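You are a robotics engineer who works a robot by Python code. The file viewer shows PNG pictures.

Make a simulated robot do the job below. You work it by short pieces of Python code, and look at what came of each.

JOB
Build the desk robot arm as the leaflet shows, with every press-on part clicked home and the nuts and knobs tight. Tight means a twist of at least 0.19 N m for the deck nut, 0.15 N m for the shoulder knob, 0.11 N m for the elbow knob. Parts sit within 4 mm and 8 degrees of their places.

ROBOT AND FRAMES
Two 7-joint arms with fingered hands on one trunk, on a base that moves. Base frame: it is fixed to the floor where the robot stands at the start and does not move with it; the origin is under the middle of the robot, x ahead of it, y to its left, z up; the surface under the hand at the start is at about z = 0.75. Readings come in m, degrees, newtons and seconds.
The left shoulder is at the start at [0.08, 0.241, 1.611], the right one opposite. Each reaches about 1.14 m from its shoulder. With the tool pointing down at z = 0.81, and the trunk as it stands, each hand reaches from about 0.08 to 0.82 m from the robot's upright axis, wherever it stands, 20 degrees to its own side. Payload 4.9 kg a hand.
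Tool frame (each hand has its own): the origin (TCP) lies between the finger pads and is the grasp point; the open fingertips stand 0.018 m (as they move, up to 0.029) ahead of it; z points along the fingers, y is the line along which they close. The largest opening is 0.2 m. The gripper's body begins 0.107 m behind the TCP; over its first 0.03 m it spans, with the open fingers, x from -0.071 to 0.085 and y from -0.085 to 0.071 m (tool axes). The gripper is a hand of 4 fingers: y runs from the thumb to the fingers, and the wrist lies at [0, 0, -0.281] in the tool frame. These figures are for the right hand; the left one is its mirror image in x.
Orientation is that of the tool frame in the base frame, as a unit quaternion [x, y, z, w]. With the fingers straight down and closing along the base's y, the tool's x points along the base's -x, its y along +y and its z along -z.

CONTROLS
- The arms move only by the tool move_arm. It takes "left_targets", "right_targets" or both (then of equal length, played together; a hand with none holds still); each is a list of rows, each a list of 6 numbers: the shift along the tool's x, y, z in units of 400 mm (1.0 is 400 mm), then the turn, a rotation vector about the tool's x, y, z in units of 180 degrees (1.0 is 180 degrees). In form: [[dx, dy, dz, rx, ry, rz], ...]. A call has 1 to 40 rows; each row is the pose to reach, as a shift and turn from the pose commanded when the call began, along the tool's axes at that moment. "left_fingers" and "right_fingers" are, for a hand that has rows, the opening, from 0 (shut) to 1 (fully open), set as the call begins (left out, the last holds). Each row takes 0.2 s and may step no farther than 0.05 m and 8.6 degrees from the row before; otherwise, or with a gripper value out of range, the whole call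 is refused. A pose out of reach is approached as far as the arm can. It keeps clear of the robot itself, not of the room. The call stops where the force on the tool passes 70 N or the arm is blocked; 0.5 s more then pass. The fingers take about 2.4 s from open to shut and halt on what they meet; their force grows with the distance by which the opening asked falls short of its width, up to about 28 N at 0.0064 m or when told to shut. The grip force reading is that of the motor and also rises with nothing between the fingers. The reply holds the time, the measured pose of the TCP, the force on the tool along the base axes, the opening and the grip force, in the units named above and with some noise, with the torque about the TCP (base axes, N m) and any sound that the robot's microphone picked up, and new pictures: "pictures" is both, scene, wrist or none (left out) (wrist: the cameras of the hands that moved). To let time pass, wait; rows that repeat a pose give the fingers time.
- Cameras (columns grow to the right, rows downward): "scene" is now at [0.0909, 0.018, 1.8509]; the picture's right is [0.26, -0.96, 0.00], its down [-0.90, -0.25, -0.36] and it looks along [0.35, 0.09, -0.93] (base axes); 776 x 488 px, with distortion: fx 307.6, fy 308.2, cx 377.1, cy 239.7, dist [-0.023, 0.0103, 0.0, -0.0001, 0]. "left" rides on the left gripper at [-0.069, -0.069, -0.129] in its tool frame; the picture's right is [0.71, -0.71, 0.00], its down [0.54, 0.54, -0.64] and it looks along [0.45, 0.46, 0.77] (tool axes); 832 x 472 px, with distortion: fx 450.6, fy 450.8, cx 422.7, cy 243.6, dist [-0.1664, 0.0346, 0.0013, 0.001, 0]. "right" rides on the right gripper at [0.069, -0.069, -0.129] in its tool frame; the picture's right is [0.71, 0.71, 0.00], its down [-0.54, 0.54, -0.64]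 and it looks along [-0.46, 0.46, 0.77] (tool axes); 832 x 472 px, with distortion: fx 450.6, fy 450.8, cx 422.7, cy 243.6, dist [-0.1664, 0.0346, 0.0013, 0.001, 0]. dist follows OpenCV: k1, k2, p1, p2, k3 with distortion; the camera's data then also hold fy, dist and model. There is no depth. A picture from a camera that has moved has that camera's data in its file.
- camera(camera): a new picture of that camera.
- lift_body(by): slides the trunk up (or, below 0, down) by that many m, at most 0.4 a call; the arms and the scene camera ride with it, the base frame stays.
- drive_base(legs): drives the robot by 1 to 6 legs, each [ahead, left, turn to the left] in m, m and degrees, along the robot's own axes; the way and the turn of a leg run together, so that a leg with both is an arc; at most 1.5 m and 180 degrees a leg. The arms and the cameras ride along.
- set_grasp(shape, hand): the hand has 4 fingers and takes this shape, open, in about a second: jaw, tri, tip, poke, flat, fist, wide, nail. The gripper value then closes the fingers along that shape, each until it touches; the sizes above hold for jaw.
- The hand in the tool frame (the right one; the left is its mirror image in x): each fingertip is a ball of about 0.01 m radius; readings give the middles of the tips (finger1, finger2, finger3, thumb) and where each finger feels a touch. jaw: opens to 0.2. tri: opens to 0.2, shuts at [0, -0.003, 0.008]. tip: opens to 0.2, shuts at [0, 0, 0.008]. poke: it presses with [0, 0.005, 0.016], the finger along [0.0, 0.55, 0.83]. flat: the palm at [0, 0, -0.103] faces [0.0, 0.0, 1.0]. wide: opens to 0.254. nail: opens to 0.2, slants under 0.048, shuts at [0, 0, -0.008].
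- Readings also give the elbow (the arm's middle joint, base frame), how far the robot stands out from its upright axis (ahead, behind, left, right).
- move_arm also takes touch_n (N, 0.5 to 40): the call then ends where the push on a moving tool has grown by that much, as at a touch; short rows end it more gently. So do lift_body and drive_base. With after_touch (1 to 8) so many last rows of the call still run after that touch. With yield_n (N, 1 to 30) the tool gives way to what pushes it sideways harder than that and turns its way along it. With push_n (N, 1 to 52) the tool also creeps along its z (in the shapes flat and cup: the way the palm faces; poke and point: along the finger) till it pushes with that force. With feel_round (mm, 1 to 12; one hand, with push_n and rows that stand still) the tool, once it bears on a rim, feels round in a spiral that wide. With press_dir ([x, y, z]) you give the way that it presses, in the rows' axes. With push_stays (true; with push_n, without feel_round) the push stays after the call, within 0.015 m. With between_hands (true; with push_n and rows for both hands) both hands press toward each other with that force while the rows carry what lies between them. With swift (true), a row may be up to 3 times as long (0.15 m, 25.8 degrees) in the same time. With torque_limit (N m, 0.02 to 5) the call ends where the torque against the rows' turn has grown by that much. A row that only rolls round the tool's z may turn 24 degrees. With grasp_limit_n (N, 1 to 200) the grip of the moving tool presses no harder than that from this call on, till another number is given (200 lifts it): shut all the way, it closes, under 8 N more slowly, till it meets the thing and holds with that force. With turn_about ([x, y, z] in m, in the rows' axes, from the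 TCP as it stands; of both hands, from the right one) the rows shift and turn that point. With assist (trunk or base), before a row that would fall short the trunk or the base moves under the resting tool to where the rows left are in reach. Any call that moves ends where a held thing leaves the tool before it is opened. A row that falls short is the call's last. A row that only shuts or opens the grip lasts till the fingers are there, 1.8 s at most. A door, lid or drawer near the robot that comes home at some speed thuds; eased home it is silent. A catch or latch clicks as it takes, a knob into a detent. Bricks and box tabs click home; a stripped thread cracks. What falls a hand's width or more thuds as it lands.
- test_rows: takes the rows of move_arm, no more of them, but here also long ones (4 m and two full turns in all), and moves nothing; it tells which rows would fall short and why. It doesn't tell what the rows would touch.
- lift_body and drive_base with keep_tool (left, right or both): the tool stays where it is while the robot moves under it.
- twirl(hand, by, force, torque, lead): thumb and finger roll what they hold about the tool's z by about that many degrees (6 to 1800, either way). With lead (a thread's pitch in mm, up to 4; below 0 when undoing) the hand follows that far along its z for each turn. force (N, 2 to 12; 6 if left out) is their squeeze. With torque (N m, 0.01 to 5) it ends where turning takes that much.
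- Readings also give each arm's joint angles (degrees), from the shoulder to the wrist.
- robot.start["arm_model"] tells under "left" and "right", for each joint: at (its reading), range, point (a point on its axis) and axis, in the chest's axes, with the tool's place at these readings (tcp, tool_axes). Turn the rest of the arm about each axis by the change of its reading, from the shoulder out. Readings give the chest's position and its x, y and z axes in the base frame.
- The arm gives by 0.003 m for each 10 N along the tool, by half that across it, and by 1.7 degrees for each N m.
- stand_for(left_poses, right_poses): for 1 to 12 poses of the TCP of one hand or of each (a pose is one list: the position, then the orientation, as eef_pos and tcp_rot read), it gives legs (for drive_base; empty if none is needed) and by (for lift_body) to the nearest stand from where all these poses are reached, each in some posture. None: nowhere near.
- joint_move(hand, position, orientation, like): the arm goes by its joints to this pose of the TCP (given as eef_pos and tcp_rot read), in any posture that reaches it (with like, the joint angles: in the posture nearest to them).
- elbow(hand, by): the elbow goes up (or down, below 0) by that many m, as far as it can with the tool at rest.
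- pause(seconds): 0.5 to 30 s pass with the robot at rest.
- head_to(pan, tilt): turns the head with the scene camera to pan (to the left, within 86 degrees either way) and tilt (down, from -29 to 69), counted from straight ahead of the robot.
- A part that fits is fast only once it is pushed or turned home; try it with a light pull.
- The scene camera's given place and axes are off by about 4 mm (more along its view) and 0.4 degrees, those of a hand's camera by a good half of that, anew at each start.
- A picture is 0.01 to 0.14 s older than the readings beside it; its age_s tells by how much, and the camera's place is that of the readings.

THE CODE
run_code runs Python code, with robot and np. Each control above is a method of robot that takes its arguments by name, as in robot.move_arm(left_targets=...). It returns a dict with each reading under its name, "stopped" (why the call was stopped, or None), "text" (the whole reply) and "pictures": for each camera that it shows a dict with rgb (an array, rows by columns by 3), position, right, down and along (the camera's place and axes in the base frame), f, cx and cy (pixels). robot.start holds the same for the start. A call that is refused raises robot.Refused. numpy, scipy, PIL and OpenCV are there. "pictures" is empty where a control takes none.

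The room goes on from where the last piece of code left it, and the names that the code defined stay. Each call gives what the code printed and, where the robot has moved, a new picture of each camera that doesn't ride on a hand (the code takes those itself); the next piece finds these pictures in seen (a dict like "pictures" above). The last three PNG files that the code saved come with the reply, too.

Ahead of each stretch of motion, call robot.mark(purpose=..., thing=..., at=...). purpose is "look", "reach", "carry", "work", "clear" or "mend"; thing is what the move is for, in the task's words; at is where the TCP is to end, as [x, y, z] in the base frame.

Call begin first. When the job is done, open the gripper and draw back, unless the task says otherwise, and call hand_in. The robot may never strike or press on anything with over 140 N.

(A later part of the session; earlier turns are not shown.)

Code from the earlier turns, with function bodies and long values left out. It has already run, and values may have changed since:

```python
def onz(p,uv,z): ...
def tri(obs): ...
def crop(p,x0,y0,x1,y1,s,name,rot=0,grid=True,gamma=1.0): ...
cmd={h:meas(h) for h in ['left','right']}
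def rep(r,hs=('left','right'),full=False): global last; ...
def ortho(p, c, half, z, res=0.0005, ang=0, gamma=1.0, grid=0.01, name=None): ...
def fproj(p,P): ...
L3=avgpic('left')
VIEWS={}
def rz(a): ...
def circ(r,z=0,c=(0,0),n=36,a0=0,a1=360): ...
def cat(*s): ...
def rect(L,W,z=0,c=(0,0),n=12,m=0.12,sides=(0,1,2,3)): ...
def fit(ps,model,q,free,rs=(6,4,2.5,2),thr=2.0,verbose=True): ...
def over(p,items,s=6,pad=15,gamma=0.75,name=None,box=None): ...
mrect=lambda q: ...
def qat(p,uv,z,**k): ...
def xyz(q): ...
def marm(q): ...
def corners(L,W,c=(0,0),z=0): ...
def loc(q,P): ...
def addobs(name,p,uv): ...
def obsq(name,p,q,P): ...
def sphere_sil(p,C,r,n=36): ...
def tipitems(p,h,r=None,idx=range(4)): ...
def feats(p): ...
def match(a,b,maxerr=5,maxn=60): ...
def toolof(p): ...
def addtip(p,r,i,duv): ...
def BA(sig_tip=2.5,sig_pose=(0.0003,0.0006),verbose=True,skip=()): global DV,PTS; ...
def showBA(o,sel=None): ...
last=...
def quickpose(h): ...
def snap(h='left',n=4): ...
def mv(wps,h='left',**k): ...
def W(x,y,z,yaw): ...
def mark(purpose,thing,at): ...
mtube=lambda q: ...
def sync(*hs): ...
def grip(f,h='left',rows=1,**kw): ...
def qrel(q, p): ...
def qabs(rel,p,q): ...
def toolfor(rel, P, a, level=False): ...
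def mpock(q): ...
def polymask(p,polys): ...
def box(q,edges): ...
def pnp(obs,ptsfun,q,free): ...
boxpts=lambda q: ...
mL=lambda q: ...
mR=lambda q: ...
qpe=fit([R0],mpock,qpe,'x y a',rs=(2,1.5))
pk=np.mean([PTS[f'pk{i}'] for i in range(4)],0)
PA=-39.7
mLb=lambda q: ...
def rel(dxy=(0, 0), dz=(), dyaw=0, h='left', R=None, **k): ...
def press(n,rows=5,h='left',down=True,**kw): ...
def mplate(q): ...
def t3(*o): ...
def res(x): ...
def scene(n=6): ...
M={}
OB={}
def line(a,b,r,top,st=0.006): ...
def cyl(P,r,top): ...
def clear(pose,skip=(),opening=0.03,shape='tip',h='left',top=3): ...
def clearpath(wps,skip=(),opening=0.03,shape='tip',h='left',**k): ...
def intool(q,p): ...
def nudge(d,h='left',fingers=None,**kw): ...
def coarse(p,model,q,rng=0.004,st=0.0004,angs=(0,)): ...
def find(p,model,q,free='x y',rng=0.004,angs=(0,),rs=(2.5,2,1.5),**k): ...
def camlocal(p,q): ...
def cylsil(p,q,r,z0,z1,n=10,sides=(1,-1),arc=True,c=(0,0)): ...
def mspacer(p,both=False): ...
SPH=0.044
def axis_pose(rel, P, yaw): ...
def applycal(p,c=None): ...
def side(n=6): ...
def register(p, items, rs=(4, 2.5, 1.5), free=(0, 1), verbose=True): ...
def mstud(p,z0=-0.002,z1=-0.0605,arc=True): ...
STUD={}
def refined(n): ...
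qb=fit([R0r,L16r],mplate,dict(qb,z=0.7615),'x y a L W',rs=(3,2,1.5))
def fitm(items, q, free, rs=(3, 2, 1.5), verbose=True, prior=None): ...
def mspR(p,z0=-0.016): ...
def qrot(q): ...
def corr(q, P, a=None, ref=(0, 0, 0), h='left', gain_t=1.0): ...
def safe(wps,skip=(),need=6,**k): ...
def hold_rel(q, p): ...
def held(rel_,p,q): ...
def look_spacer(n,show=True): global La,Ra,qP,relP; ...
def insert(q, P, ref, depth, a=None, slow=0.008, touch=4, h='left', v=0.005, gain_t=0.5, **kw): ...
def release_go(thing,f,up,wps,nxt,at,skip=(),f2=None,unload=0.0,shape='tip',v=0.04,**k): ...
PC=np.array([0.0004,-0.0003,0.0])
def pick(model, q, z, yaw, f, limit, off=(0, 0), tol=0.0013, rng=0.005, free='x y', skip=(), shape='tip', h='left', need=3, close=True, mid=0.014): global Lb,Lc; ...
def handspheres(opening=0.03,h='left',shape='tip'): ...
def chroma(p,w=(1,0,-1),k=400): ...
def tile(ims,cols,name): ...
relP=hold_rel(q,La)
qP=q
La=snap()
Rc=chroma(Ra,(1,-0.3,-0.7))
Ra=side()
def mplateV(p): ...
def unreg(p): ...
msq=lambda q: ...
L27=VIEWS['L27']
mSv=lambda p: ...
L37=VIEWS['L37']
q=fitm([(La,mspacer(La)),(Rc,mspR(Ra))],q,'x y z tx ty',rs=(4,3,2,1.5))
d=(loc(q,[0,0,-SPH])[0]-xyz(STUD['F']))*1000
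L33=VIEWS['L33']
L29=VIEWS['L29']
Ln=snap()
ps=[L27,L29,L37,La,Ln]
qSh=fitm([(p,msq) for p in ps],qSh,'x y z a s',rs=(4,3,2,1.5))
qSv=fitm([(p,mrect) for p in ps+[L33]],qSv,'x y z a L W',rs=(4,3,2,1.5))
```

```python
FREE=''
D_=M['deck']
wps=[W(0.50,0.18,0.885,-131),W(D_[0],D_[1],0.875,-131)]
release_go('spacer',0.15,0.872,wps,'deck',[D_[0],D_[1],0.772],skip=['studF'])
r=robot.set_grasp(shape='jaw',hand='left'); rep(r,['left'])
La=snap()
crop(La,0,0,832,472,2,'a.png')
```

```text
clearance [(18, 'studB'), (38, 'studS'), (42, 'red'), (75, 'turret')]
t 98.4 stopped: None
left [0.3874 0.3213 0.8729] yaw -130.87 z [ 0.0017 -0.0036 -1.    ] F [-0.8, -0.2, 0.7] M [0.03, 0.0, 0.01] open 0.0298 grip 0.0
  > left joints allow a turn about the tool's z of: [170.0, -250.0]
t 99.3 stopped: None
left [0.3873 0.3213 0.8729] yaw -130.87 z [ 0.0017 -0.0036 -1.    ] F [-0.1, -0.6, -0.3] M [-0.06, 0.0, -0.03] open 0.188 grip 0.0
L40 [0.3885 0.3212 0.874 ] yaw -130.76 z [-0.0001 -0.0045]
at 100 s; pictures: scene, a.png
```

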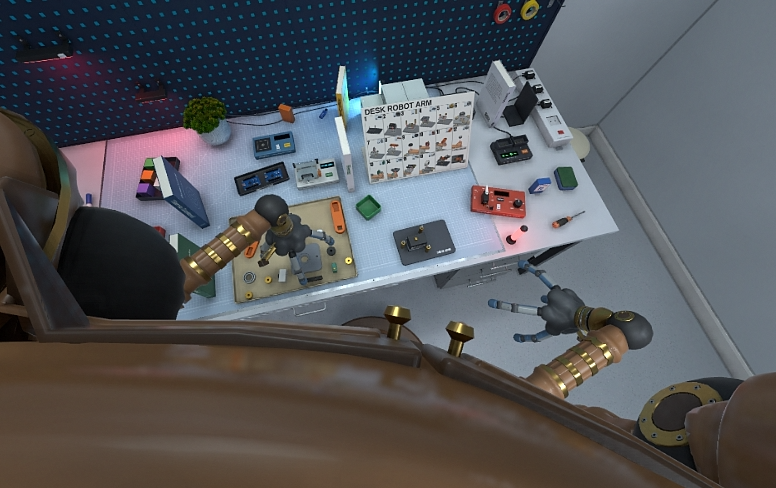

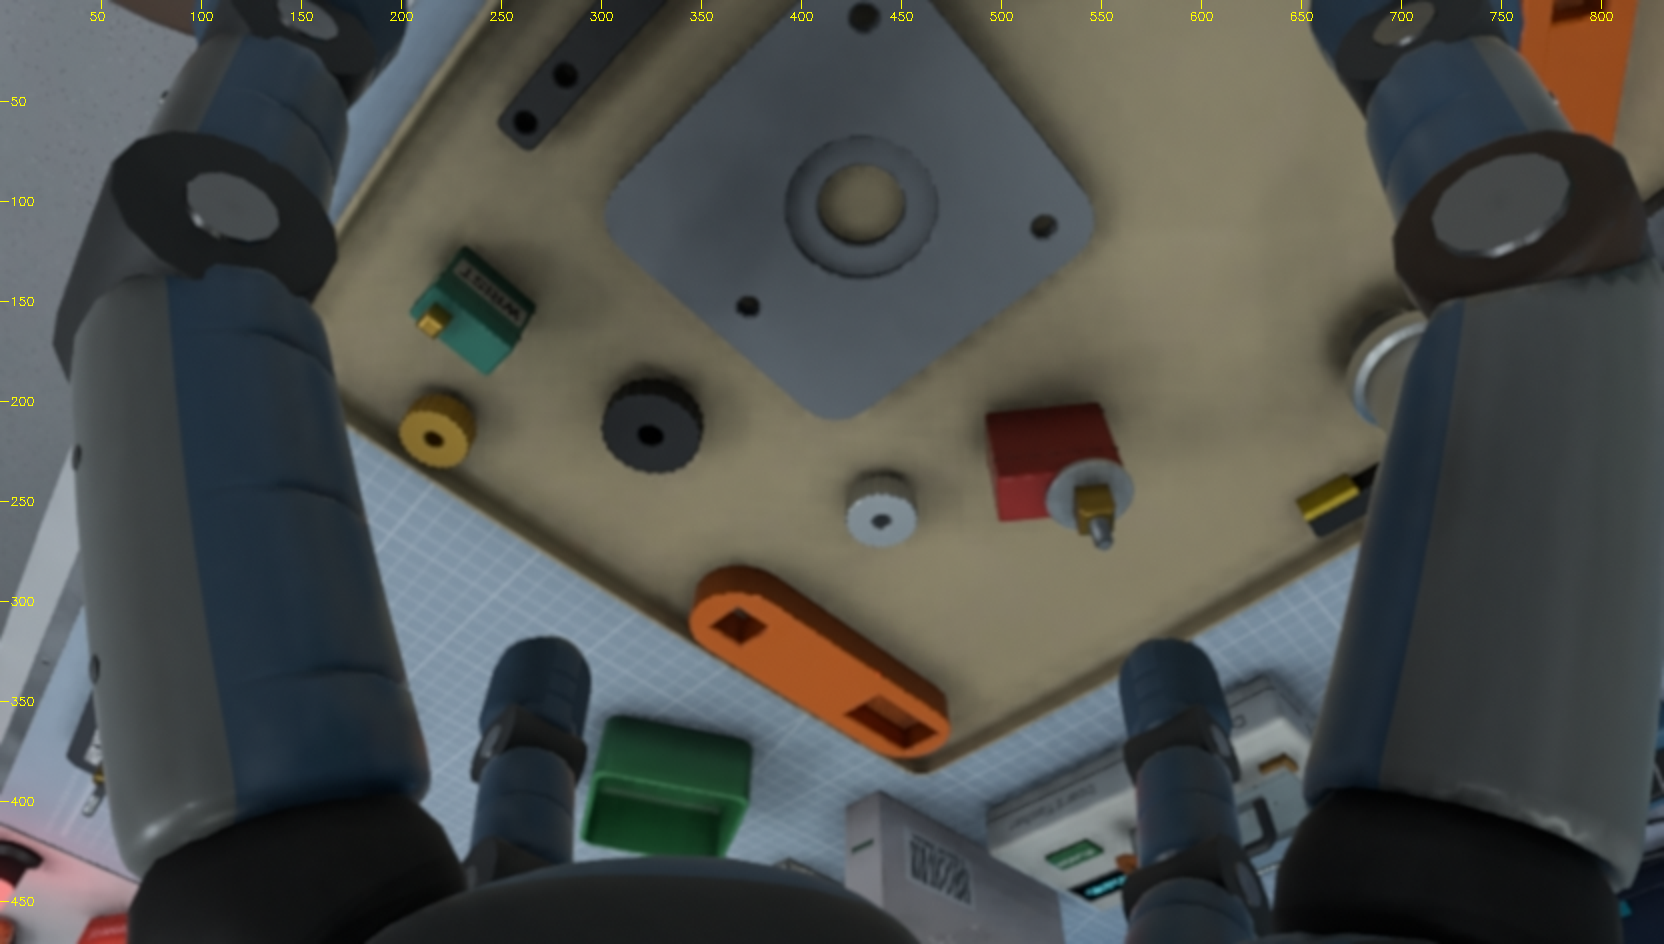

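```python
LD=La
# deck frame: +X away from the single hole, origin at the bearing seat
def mdeck(q): return cat(rect(q['L'],q['W'],c=(q['ox'],0),n=16,m=0.14),circ(q['rs'],n=40),circ(q['rh'],0,(-0.045,0),12),circ(q['rh'],0,(0.037,0.039),12),circ(q['rh'],0,(0.037,-0.039),12))
ZD=0.7615
print(onz(La,[(430.5,103),(373.5,152.5),(521,112.5),(431.5,8.5)],ZD))
qD=dict(qat(La,(430.5,103),ZD),a=139,L=0.112,W=0.106,ox=-0.004,rs=0.0218,rh=0.0037)
qD=find(La,mdeck,qD,'x y z a L W ox rs rh',angs=(-3,-1.5,0,1.5,3),rs=(3,2,1.5))
for p in [VIEWS['L22'],L3]:
    fit(p,mdeck,qD,'x y',rs=(4,3,2))
print('black',tri([(La,(325.3,217)),(VIEWS['L22'],(184.8,140.6)),(L3,(149.7,125.7))]))
print('S hole',tri([(La,(373.5,152.5)),(VIEWS['L22'],(167,31)),(L3,(122.3,35.5))]))
def mfing(q): return cat(rect(q['L'],q['W'],c=(q['L']/2-q['e'],0),n=14),circ(q['rh'],n=12),circ(q['rh'],0,(q['d'],0),12))
a_=onz(La,(262,60.5),0.7655);b_=onz(La,(282,37),0.7655);d=b_-a_;print(a_,b_,np.linalg.norm(d))
qF1=find(La,mfing,dict(x=a_[0],y=a_[1],z=0.7655,a=np.degrees(np.arctan2(d[1],d[0])),L=0.078,W=0.013,e=0.007,rh=0.003,d=0.018),'x y a W e rh d')
Rl=rz(-qD['a'])
print('finger part in the deck frame',[Rl@(loc(qF1,[x,0,0])[0]-xyz(qD)) for x in (0,0.07)])
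print('black',Rl@(PTS['black0']-xyz(qD)),'red foot',[Rl@(onz(La,uv,0.7535)-xyz(qD)) for uv in [(493,206),(550,201)]])
ortho(La,xyz(qD),(0.11,0.11),qD['z'],res=0.00025,ang=qD['a']-180,name='b.png',gamma=0.7)
over(La,[(mdeck,qD),(mfing,qF1)],s=3,name='a.png')
```

```text
[[0.3878 0.3239 0.7615]
 [0.4218 0.292  0.7615]
 [0.3892 0.3762 0.7615]
 [0.3363 0.3203 0.7615]]
{'x': 0.39083, 'y': 0.32394, 'z': 0.75705, 'a': 136.51, 'L': 0.11241, 'W': 0.10715, 'ox': -0.00458, 'rs': 0.02216, 'rh': 0.0037} n 127 / 140 med 0.15 in 0.92
{'x': 0.38996, 'y': 0.3227, 'z': 0.75705, 'a': 136.51, 'L': 0.11241, 'W': 0.10715, 'ox': -0.00458, 'rs': 0.02216, 'rh': 0.0037} n 29 / 140 med 0.12 in 0.76
{'x': 0.38943, 'y': 0.3241, 'z': 0.75705, 'a': 136.51, 'L': 0.11241, 'W': 0.10715, 'ox': -0.00458, 'rs': 0.02216, 'rh': 0.0037} n 25 / 140 med 0.30 in 0.80
black (array([0.4704, 0.2602, 0.7652]), [array([-0.0673,  0.0451]), array([ 1.1763, -1.3448]), array([-0.8494,  1.1542])])
S hole (array([0.4234, 0.2919, 0.7582]), [array([ 0.2488, -0.3798]), array([ 1.5414, -0.4496]), array([-1.1825,  0.9961])])
[0.3663 0.2316 0.7655] [0.3534 0.2438 0.7655] 0.017787999383220142
{'x': 0.36646, 'y': 0.23167, 'z': 0.7655, 'a': 136.43, 'L': 0.078, 'W': 0.0132, 'e': 0.00663, 'rh': 0.00322, 'd': 0.01784} n 57 / 80 med 0.09 in 1.00
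finger part in the deck frame [array([-0.0458,  0.0837,  0.0085]), array([0.0242, 0.0836, 0.0085])]
black [-0.0999 -0.01    0.01  ] red foot [array([-0.0177, -0.084 , -0.0035]), array([ 0.014 , -0.1067, -0.0035])]
at 100 s; pictures: b.png, a.png
```

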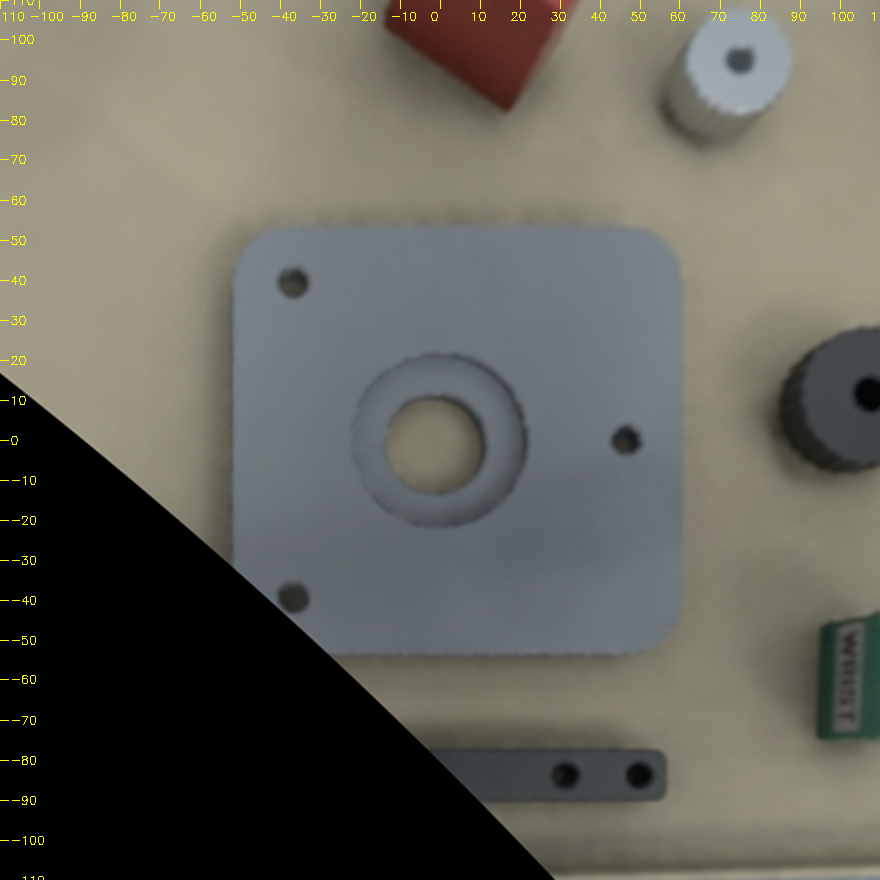

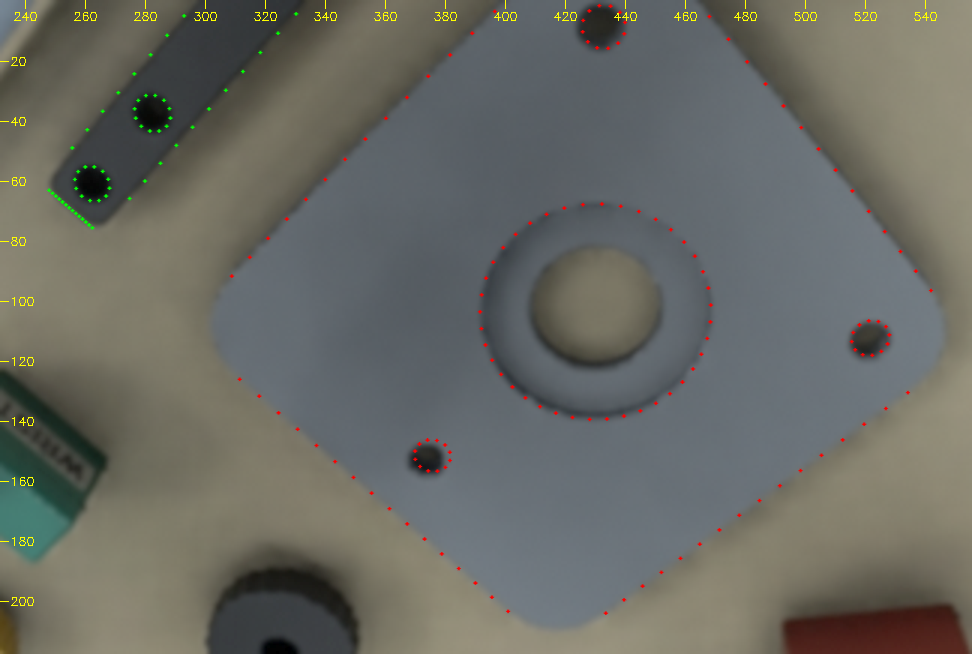

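```python
def mdeck(q): return cat(rect(q['L'],q['W'],c=(q['ox'],0),n=16,m=0.14),circ(q['rs'],n=40),circ(q['rh'],0,(-q['hs'],0),12),circ(q['rh'],0,(0.082-q['hs'],0.039),12),circ(q['rh'],0,(0.082-q['hs'],-0.039),12))
qD=find(La,mdeck,dict(qD,**qat(La,(430.5,103),0.760),hs=0.0459,L=0.111,W=0.1056,rs=0.0218),'x y z a L W ox rs rh hs',rs=(3,2,1.5))
L30=VIEWS['L30'];L12=VIEWS['L12']
tile([crop(La,480,190,580,285,6,None),crop(L30,300,0,430,95,5,None),crop(L12,110,0,270,125,4,None)],3,'a.png')
```

```text
{'x': 0.38945, 'y': 0.32396, 'z': 0.75991, 'a': 136.57, 'L': 0.11111, 'W': 0.1059, 'ox': -0.00474, 'rs': 0.02198, 'rh': 0.00377, 'hs': 0.04605} n 133 / 140 med 0.16 in 0.98
at 100 s; pictures: a.png
```

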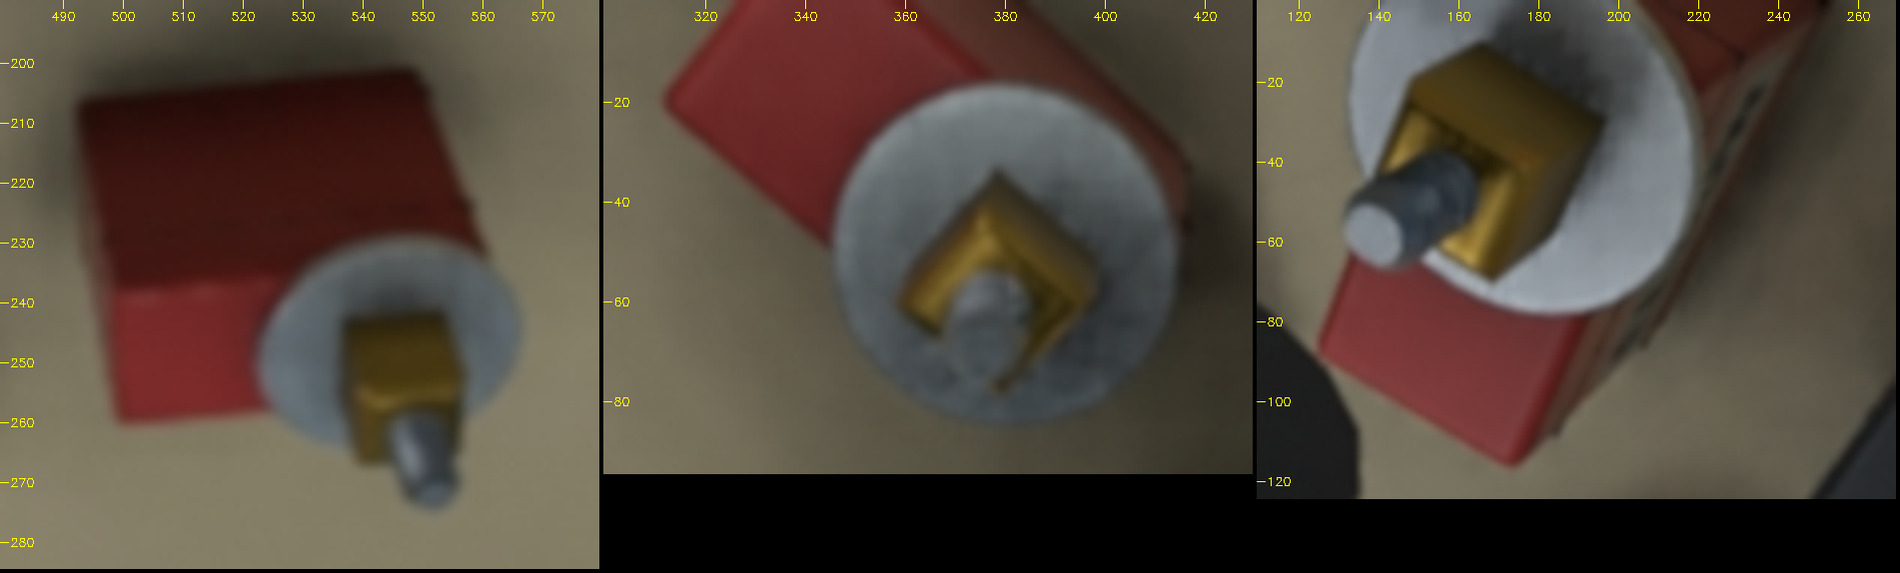

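```python
# red servo frame: origin on the body top under the shaft, +X toward the shaft end
def redpts(q):
    c=(-q['o'],0); return np.vstack([corners(q['L'],q['W'],c),corners(q['L'],q['W'],c,-q['H']),[[0,0,q['hd']],[0,0,q['ht']]]])
ob=[(La,3,(498,237.5)),(La,0,(499,260)),(La,7,(492.5,206.3)),(La,6,(549,201)),(La,8,(544.5,246.8)),(La,9,(551.7,271.5)),
    (L30,0,(311.5,19.5)),(L30,8,(380.3,50.5)),(L30,9,(376,70)),(L12,3,(124.7,86)),(L12,0,(173.5,116.7)),(L12,9,(138.5,57.5)),(L12,8,(176.5,30))]
qR=pnp(ob,redpts,dict(x=0.463,y=0.40,z=0.793,a=100,L=0.038,W=0.018,H=0.04,o=0.009,hd=0.003,ht=0.025),'x y z a L W H o hd ht')
Rl=rz(180-qD['a'])
print((Rl@(loc(qR,redpts(qR))-xyz(qD)).T).T*1000)
print('finger part edge',Rl@(loc(dict(qF1),[0.04,-0.0066,0])[0]-xyz(qD))*1000)
print(La['r']['left_fingertips'])
```

```text
{'x': 0.46571, 'y': 0.4034, 'z': 0.78552, 'a': 101.07, 'L': 0.03831, 'W': 0.01966, 'H': 0.03213, 'o': 0.01014, 'hd': 0.00147, 'ht': 0.0255} [ 0.9 -1.5  0.4 -0.9  0.6 -0.2  0.   0.1  0.7 -1.6  1.4 -0.2  1.7 -0.3  2.6  0.2  1.8 -0.7 -0.5  1.8  0.7  1.1  0.4  1.2  0.9  3.4]
[[ 30.319  101.1089  25.608 ]
 [ -0.8732 123.3557  25.608 ]
 [-12.2911 107.3465  25.608 ]
 [ 18.9011  85.0998  25.608 ]
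 [ 30.319  101.1089  -6.5265]
 [ -0.8732 123.3557  -6.5265]
 [-12.2911 107.3465  -6.5265]
 [ 18.9011  85.0998  -6.5265]
 [  0.7583 110.1158  27.0829]
 [  0.7583 110.1158  51.1084]]
finger part edge [  6.7637 -76.1384   5.589 ]
[[-0.1105, 0.0, 0.0086], [-0.0001, 0.1062, 0.0094], [0.1099, 0.0, 0.0088], [0.0006, -0.1082, 0.009]]
at 100 s; pictures: none, as the robot has not moved
```

```python
OB['red']=np.vstack([line(loc(qR,[0,0,0])[0],loc(qR,[-0.02,0,0])[0],0.0125,0.788),cyl(xyz(qR),0.006,0.812)])
yD=qD['a']-180-90
g=loc(qD,[qD['ox'],-0.0022,0])[0]
print(g,yD)
mv([W(g[0],g[1],0.815,yD),W(g[0],g[1],0.7865,yD)],fingers=0.575,v=0.018,blend=0.01,hold=1)
Lb=snap(); q=find(Lb,mdeck,qD,'x y a'); t,R=toolof(Lb)
tips=t+R.apply(np.array(last['left_fingertips'])+PC)
print((rz(180-q['a'])@(tips-xyz(q)).T).T*1000)
over(Lb,[(mdeck,q)],s=2,box=(0,0,832,472),name='a.png')
```

```text
[0.3944 0.3223 0.7599] -133.43149254379045
t 101.6 stopped: None
left [0.3929 0.3236 0.7852] yaw -133.33 z [-0.0005  0.0063 -1.    ] F [0.4, 0.1, -0.5] M [0.0, 0.03, -0.02] open 0.112 grip 0.1
  > left joints allow a turn about the tool's z of: [170.0, -250.0]
L41 [0.3946 0.3237 0.787 ] yaw -133.36 z [0.0032 0.0063]
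{'x': 0.39036, 'y': 0.32552, 'z': 0.75991, 'a': 136.62, 'L': 0.11111, 'W': 0.1059, 'ox': -0.00474, 'rs': 0.02198, 'rh': 0.00377, 'hs': 0.04605} n 133 / 140 med 0.64 in 0.65
[[  4.3502 -61.3228  18.0936]
 [ 68.7318   2.092   19.0912]
 [  3.7115  66.4707  19.4588]
 [-63.1668   1.1464  19.7534]]
at 102 s; pictures: scene, a.png
```

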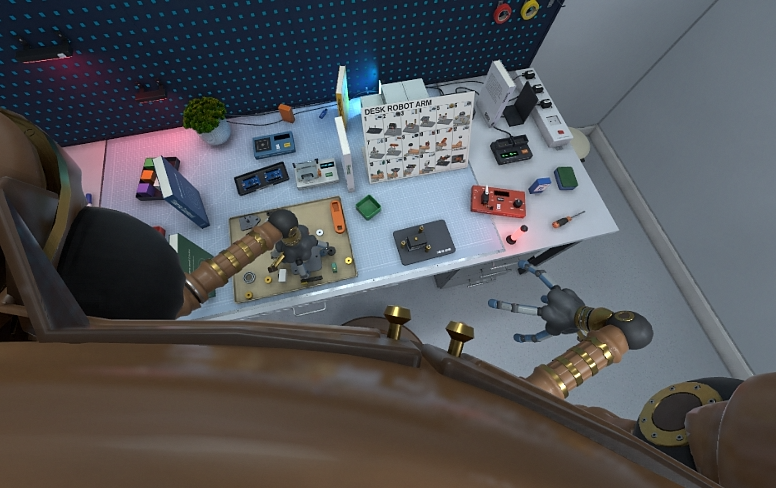

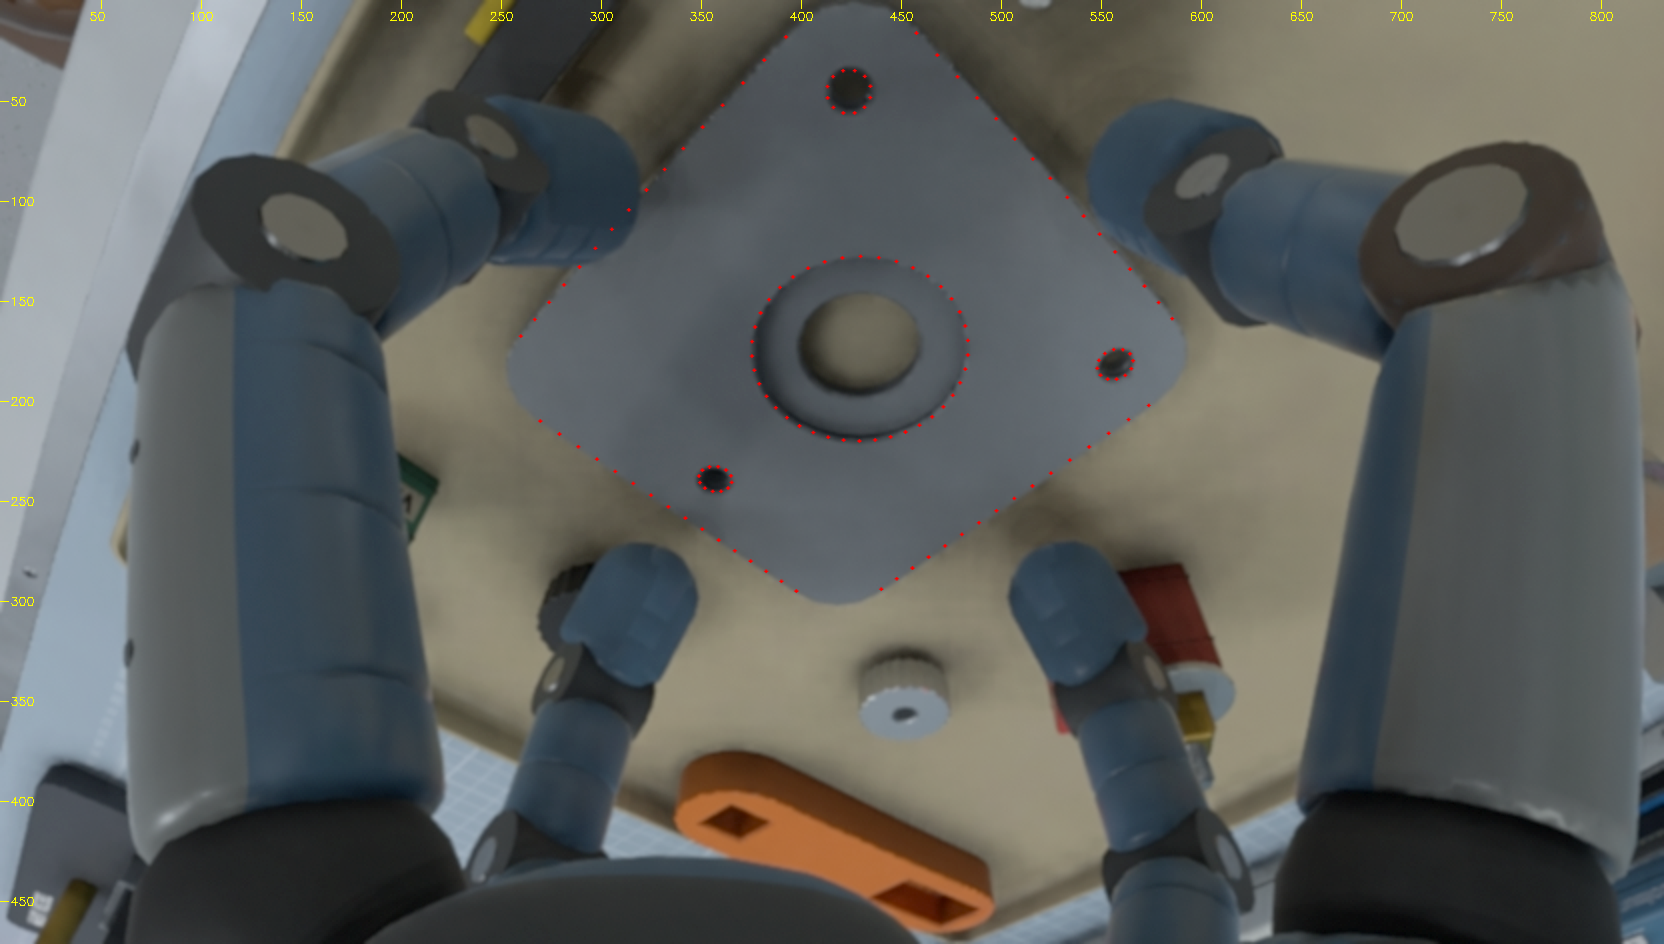

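```python
q=fit(Lb,mdeck,q,'x y z a')
tl=(rz(180-q['a'])@(tips-xyz(q)).T).T; print(tl*1000)
ex=q['ox']*-1-(tl[1,0]+tl[3,0])/2; ey=0.0003-(tl[0,1]+tl[2,1])/2
d=rz(q['a']-180)@[ex,ey,0]; print(d)
sync('left')
r=rel(d[:2],[-0.001],fingers=0.595,n=2)
print(last['left_fingertips'])
Lb=snap(); q=find(Lb,mdeck,q,'x y z a'); t,R=toolof(Lb)
tips=t+R.apply(np.array(last['left_fingertips'])+PC)
tl=(rz(180-q['a'])@(tips-xyz(q)).T).T; print(tl*1000)
```

```text
{'x': 0.38989, 'y': 0.32563, 'z': 0.76094, 'a': 136.54, 'L': 0.11111, 'W': 0.1059, 'ox': -0.00474, 'rs': 0.02198, 'rh': 0.00377, 'hs': 0.04605} n 137 / 140 med 0.37 in 0.80
[[  4.8511 -61.0678  17.0625]
 [ 69.148    2.4328  18.0601]
 [  4.0418  66.7247  18.4277]
 [-62.7493   1.3112  18.7223]]
[-0.0006 -0.0029  0.    ]
t 102.4 stopped: None
left [0.3925 0.3206 0.7861] yaw -133.48 z [ 0.0013  0.0071 -1.    ] F [0.1, -0.2, 0.4] M [-0.03, 0.01, 0.01] open 0.1183 grip 0.0
  > left joints allow a turn about the tool's z of: [170.0, -250.0]
[[-0.0688, -0.0003, 0.0081], [0.0, 0.0687, 0.0081], [0.0688, 0.0008, 0.008], [-0.0007, -0.0687, 0.008]]
L42 [0.3933 0.3218 0.788 ] yaw -133.29 z [0.0016 0.0069]
{'x': 0.38932, 'y': 0.32625, 'z': 0.76221, 'a': 136.62, 'L': 0.11111, 'W': 0.1059, 'ox': -0.00474, 'rs': 0.02198, 'rh': 0.00377, 'hs': 0.04605} n 137 / 140 med 0.23 in 0.84
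[[  5.4444 -68.8218  17.2547]
 [ 74.3376   0.085   17.4316]
 [  6.3321  68.7766  18.1938]
 [-63.06    -0.8309  18.0144]]
at 102 s; pictures: scene
```

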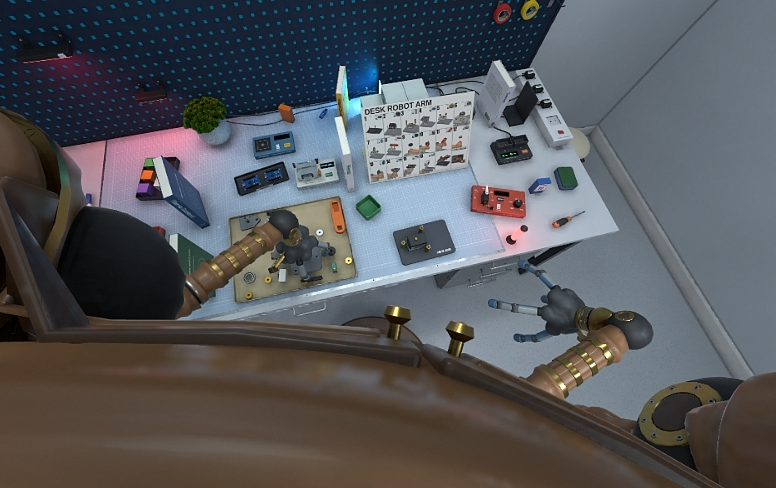

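```python
d=rz(q['a']-180)@[-0.0008,0.0032,0]
sync('left'); z0=cmd['left'][0][2]
r=rel(d[:2],[-0.003,-0.018],v=0.004,touch_n=3,blend=0.002)
Lb=snap(); q=find(Lb,mdeck,q,'x y z a'); t,R=toolof(Lb)
tips=t+R.apply(np.array(last['left_fingertips'])+PC)
tl=(rz(180-q['a'])@(tips-xyz(q)).T).T; print(tl*1000)
over(Lb,[(mdeck,q)],s=2,box=(130,0,700,420),name='a.png')
```

```text
t 104.1 stopped: stopped in row 6 (left hand): the force on the tool changed by as much as was asked; the commanded pose now lies on the row's line, as far along as the tool got
left [0.3955 0.3233 0.7731] yaw -133.33 z [ 0.001   0.0026 -1.    ] F [0.3, 0.6, 1.0] M [-0.07, 0.03, -0.02] open 0.1185 grip 0.0
  > left_touch: [[-0.0704, 0.0025, 0.0183], -, -, -]
  > left joints allow a turn about the tool's z of: [170.0, -250.0]
  > stopped in row 6 (left hand): the force on the tool changed by as much as was asked; the commanded pose now lies on the row's line, as far along as the tool got
L43 [0.3953 0.3224 0.7729] yaw -133.34 z [-0.0008  0.0036]
{'x': 0.38944, 'y': 0.32449, 'z': 0.75951, 'a': 136.56, 'L': 0.11111, 'W': 0.1059, 'ox': -0.00474, 'rs': 0.02198, 'rh': 0.00377, 'hs': 0.04605} n 128 / 140 med 0.29 in 0.85
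[[  5.1882 -65.8671   5.1833]
 [ 74.0794   3.0418   5.1105]
 [  6.0717  71.734    5.5587]
 [-63.3184   2.1243   5.6315]]
at 104 s; pictures: scene, a.png
```

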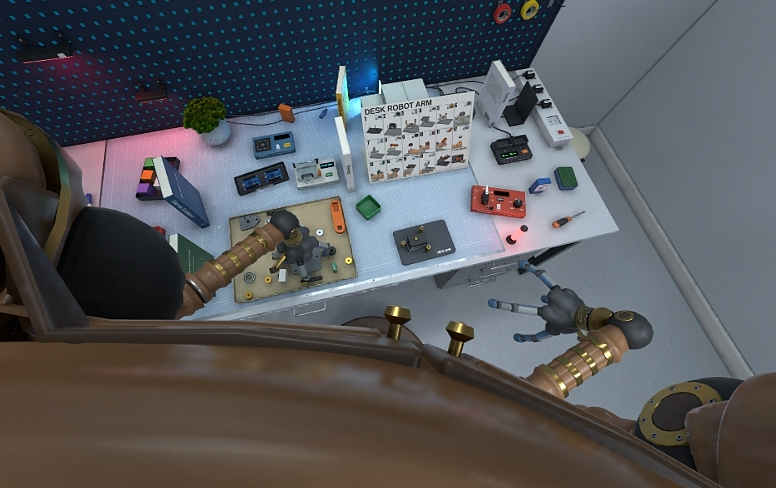

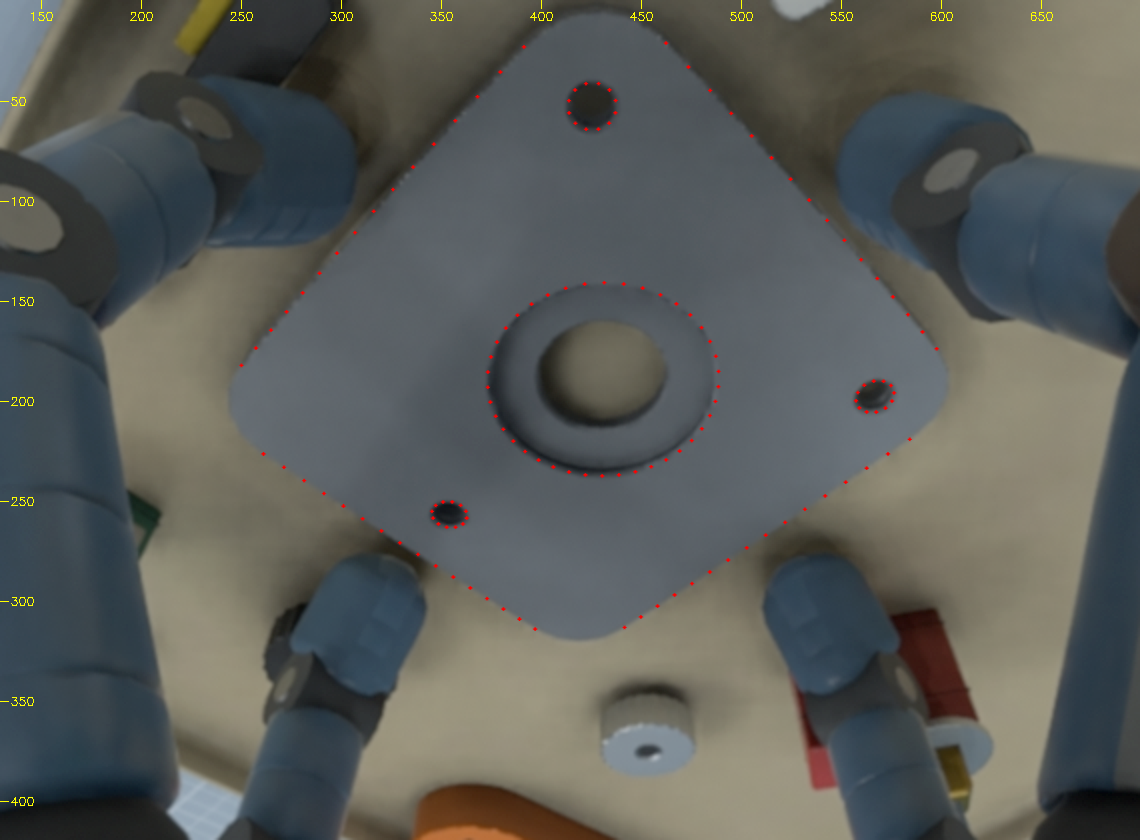

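```python
r=robot.move_arm(left_targets=[[0]*6]*3,left_fingers=0.0,grasp_limit_n=12,push_n=3); rep(r,['left']); print(r['left_fingertips'])
Lc=snap(); q=find(Lc,mdeck,q,'x y z a'); print(intool(q,Lc))
```

```text
t 106.1 stopped: None
left [0.3958 0.3235 0.7743] yaw -133.33 z [ 0.0021  0.0053 -1.    ] F [-0.5, -1.0, 4.2] M [-0.02, 0.01, 0.02] open 0.1039 grip 4.3
  > left_mean force: [-0.15, -0.04, 3.14]
  > left_touch: [[-0.0567, -0.0002, 0.0121], [0.0005, 0.0554, 0.012], [0.0499, 0.0007, 0.0115], [-0.0001, -0.0556, 0.0122]]
  > right_mean force: [0.07, 0.13, 0.16]
  > left joints allow a turn about the tool's z of: [170.0, -250.0]
[[-0.0619, -0.0001, 0.008], [-0.0002, 0.0612, 0.0081], [0.0561, -0.0008, 0.0079], [0.0003, -0.0614, 0.0072]]
L44 [0.3954 0.3223 0.7736] yaw -133.33 z [0.0004 0.0055]
{'x': 0.39032, 'y': 0.32427, 'z': 0.75951, 'a': 136.41, 'L': 0.11111, 'W': 0.1059, 'ox': -0.00474, 'rs': 0.02198, 'rh': 0.00377, 'hs': 0.04605} n 121 / 140 med 0.30 in 0.83
[-0.0021 -0.005   0.0141]
at 106 s; pictures: scene
```

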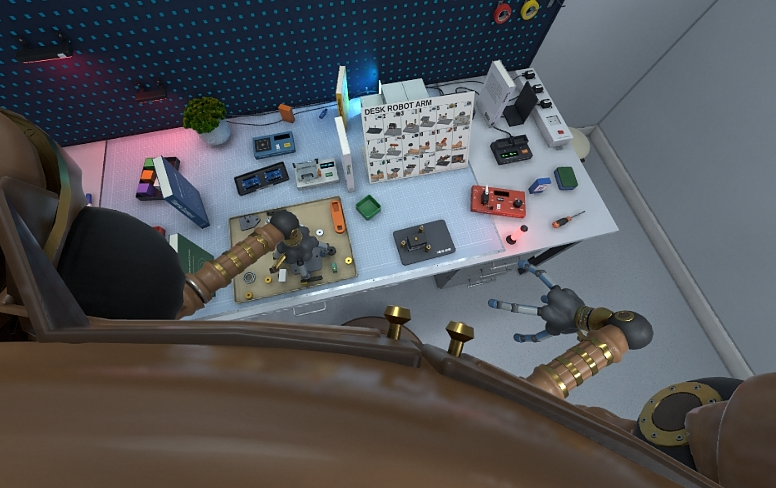

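```python
mark('carry','deck',[0.668,0.029,0.825])
relD=hold_rel(dict(q),Lc)
sync('left'); r=rel((0,0),[0.034],v=0.007)
print(r['left_fingertips'])
Ld=snap(); q=find(Ld,mdeck,held(relD,Ld,q),'x y z a tx ty'); print(intool(q,Ld))
over(Ld,[(mdeck,q)],s=2,box=(130,0,700,420),name='a.png')
```

```text
t 107.3 stopped: stopped in row 4 (left hand): the held thing left the tool; the commanded pose is now the measured one
left [0.3945 0.3223 0.7826] yaw -133.33 z [ 0.0003  0.0045 -1.    ] F [-0.4, 0.5, 0.2] M [0.0, 0.0, -0.04] open 0.0794 grip 11.3
  > left joints allow a turn about the tool's z of: [170.0, -250.0]
  > stopped in row 4 (left hand): the held thing left the tool; the commanded pose is now the measured one
[[-0.043, 0.0006, 0.005], [-0.0001, 0.0416, 0.0059], [0.0382, -0.0004, 0.0048], [0.0001, -0.0456, 0.0053]]
L45 [0.3954 0.3225 0.7837] yaw -133.40 z [0.0015 0.0059]
{'x': 0.38958, 'y': 0.32523, 'z': 0.76602, 'a': 136.59, 'L': 0.11111, 'W': 0.1059, 'ox': -0.00474, 'rs': 0.02198, 'rh': 0.00377, 'hs': 0.04605, 'tx': 2.57, 'ty': -6.24} n 53 / 140 med 0.28 in 0.79
[-0.0021 -0.0061  0.0176]
at 110 s; pictures: scene, a.png
```

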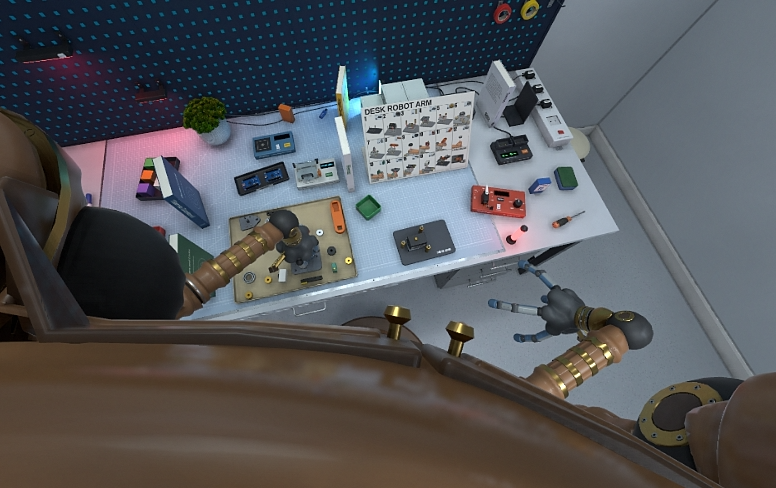

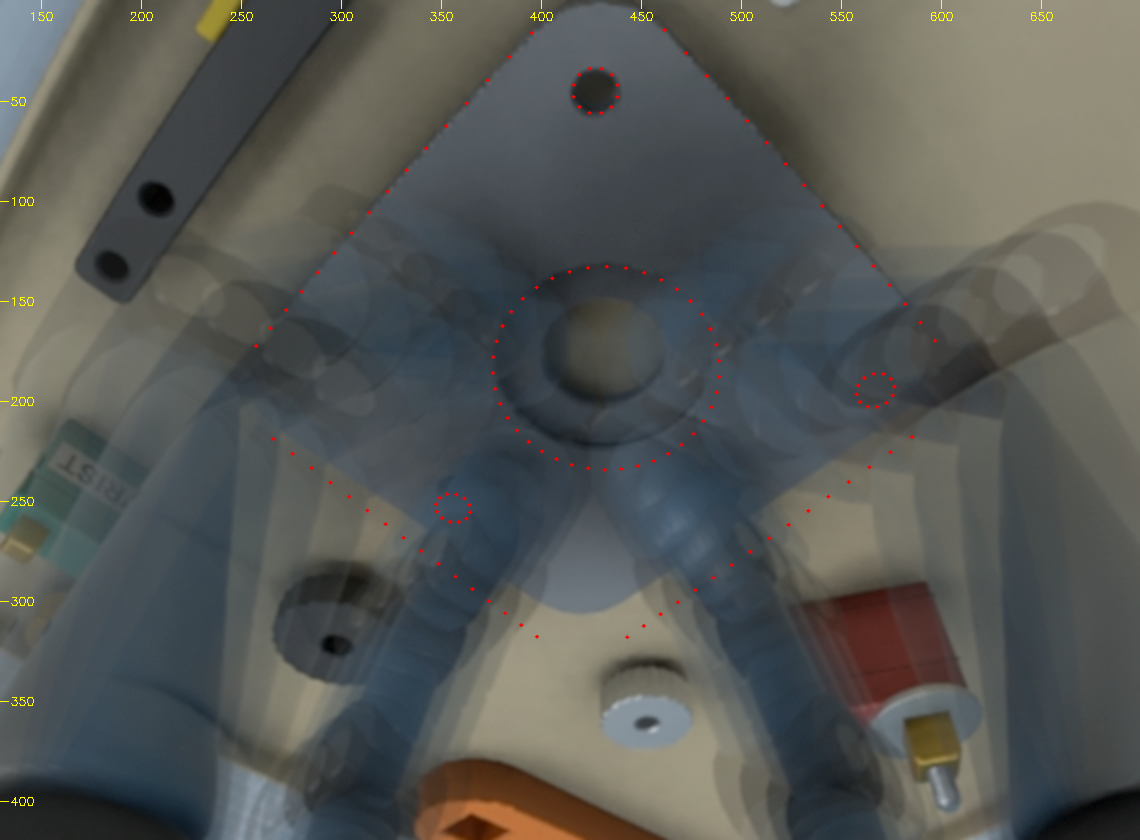

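```python
g=loc(qD,[0.0317,0,0])[0]
mark('mend','deck',[g[0],g[1],0.76])
mv([W(0.392,0.3235,0.82,yD),W(g[0],g[1],0.85,yD)],v=0.025,blend=0.02)
r=robot.set_grasp(shape='nail',hand='left'); rep(r,['left']); print(r['left_fingertips'])
mv([W(g[0],g[1],0.835,yD)],fingers=0.215,n=8,hold=2); print(last['left_fingertips'])
La=snap(); qD=find(La,mdeck,qD,'x y z a',angs=(-2,0,2)); Ra=side()
over(La,[(mdeck,qD)],s=2,box=(130,0,700,420),name='a.png')
u=fproj(Ra,quickpose('left')[0])[0].astype(int); print(u); crop(Ra,u[0]-90,u[1]-60,min(832,u[0]+70),u[1]+70,6,'b.png',rot=180)
```

```text
t 111.3 stopped: None
left [0.3655 0.3474 0.8487] yaw -133.33 z [ 0.0039  0.0061 -1.    ] F [-0.8, 0.2, 0.7] M [-0.01, -0.04, -0.02] open 0.0001 grip 12.0
  > left joints allow a turn about the tool's z of: [160.0, -260.0]
t 112.2 stopped: None
left [0.3658 0.3472 0.8486] yaw -133.33 z [-0.0005  0.0063 -1.    ] F [-0.5, -0.1, 0.0] M [-0.01, 0.01, 0.02] open 0.1892 grip 0.0
[[-0.1346, 0.0001, -0.0038], [0.0004, 0.1046, 0.0102], [0.1358, 0.0, -0.0043], [0.0, -0.1045, 0.0111]]
t 117.4 stopped: None
left [0.3656 0.3461 0.8345] yaw -133.33 z [-0.0005  0.0063 -1.    ] F [0.6, 0.3, -1.0] M [0.02, 0.0, 0.0] open 0.0426 grip 0.0
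  > left_mean force: [-0.14, 0.41, -0.11]
  > right_mean force: [0.06, 0.24, -0.05]
  > left joints allow a turn about the tool's z of: [160.0, -260.0]
[[-0.1456, 0.0009, -0.0126], [0.0004, 0.0309, -0.0086], [0.146, 0.0002, -0.0126], [-0.0004, -0.0307, -0.0076]]
L46 [0.3673 0.3473 0.8361] yaw -133.42 z [0.0024 0.0048]
{'x': 0.3906, 'y': 0.32536, 'z': 0.76121, 'a': 136.57, 'L': 0.11111, 'W': 0.1059, 'ox': -0.00474, 'rs': 0.02198, 'rh': 0.00377, 'hs': 0.04605} n 115 / 140 med 0.17 in 0.93
[615 297]
at 117 s; pictures: scene, a.png, b.png
```

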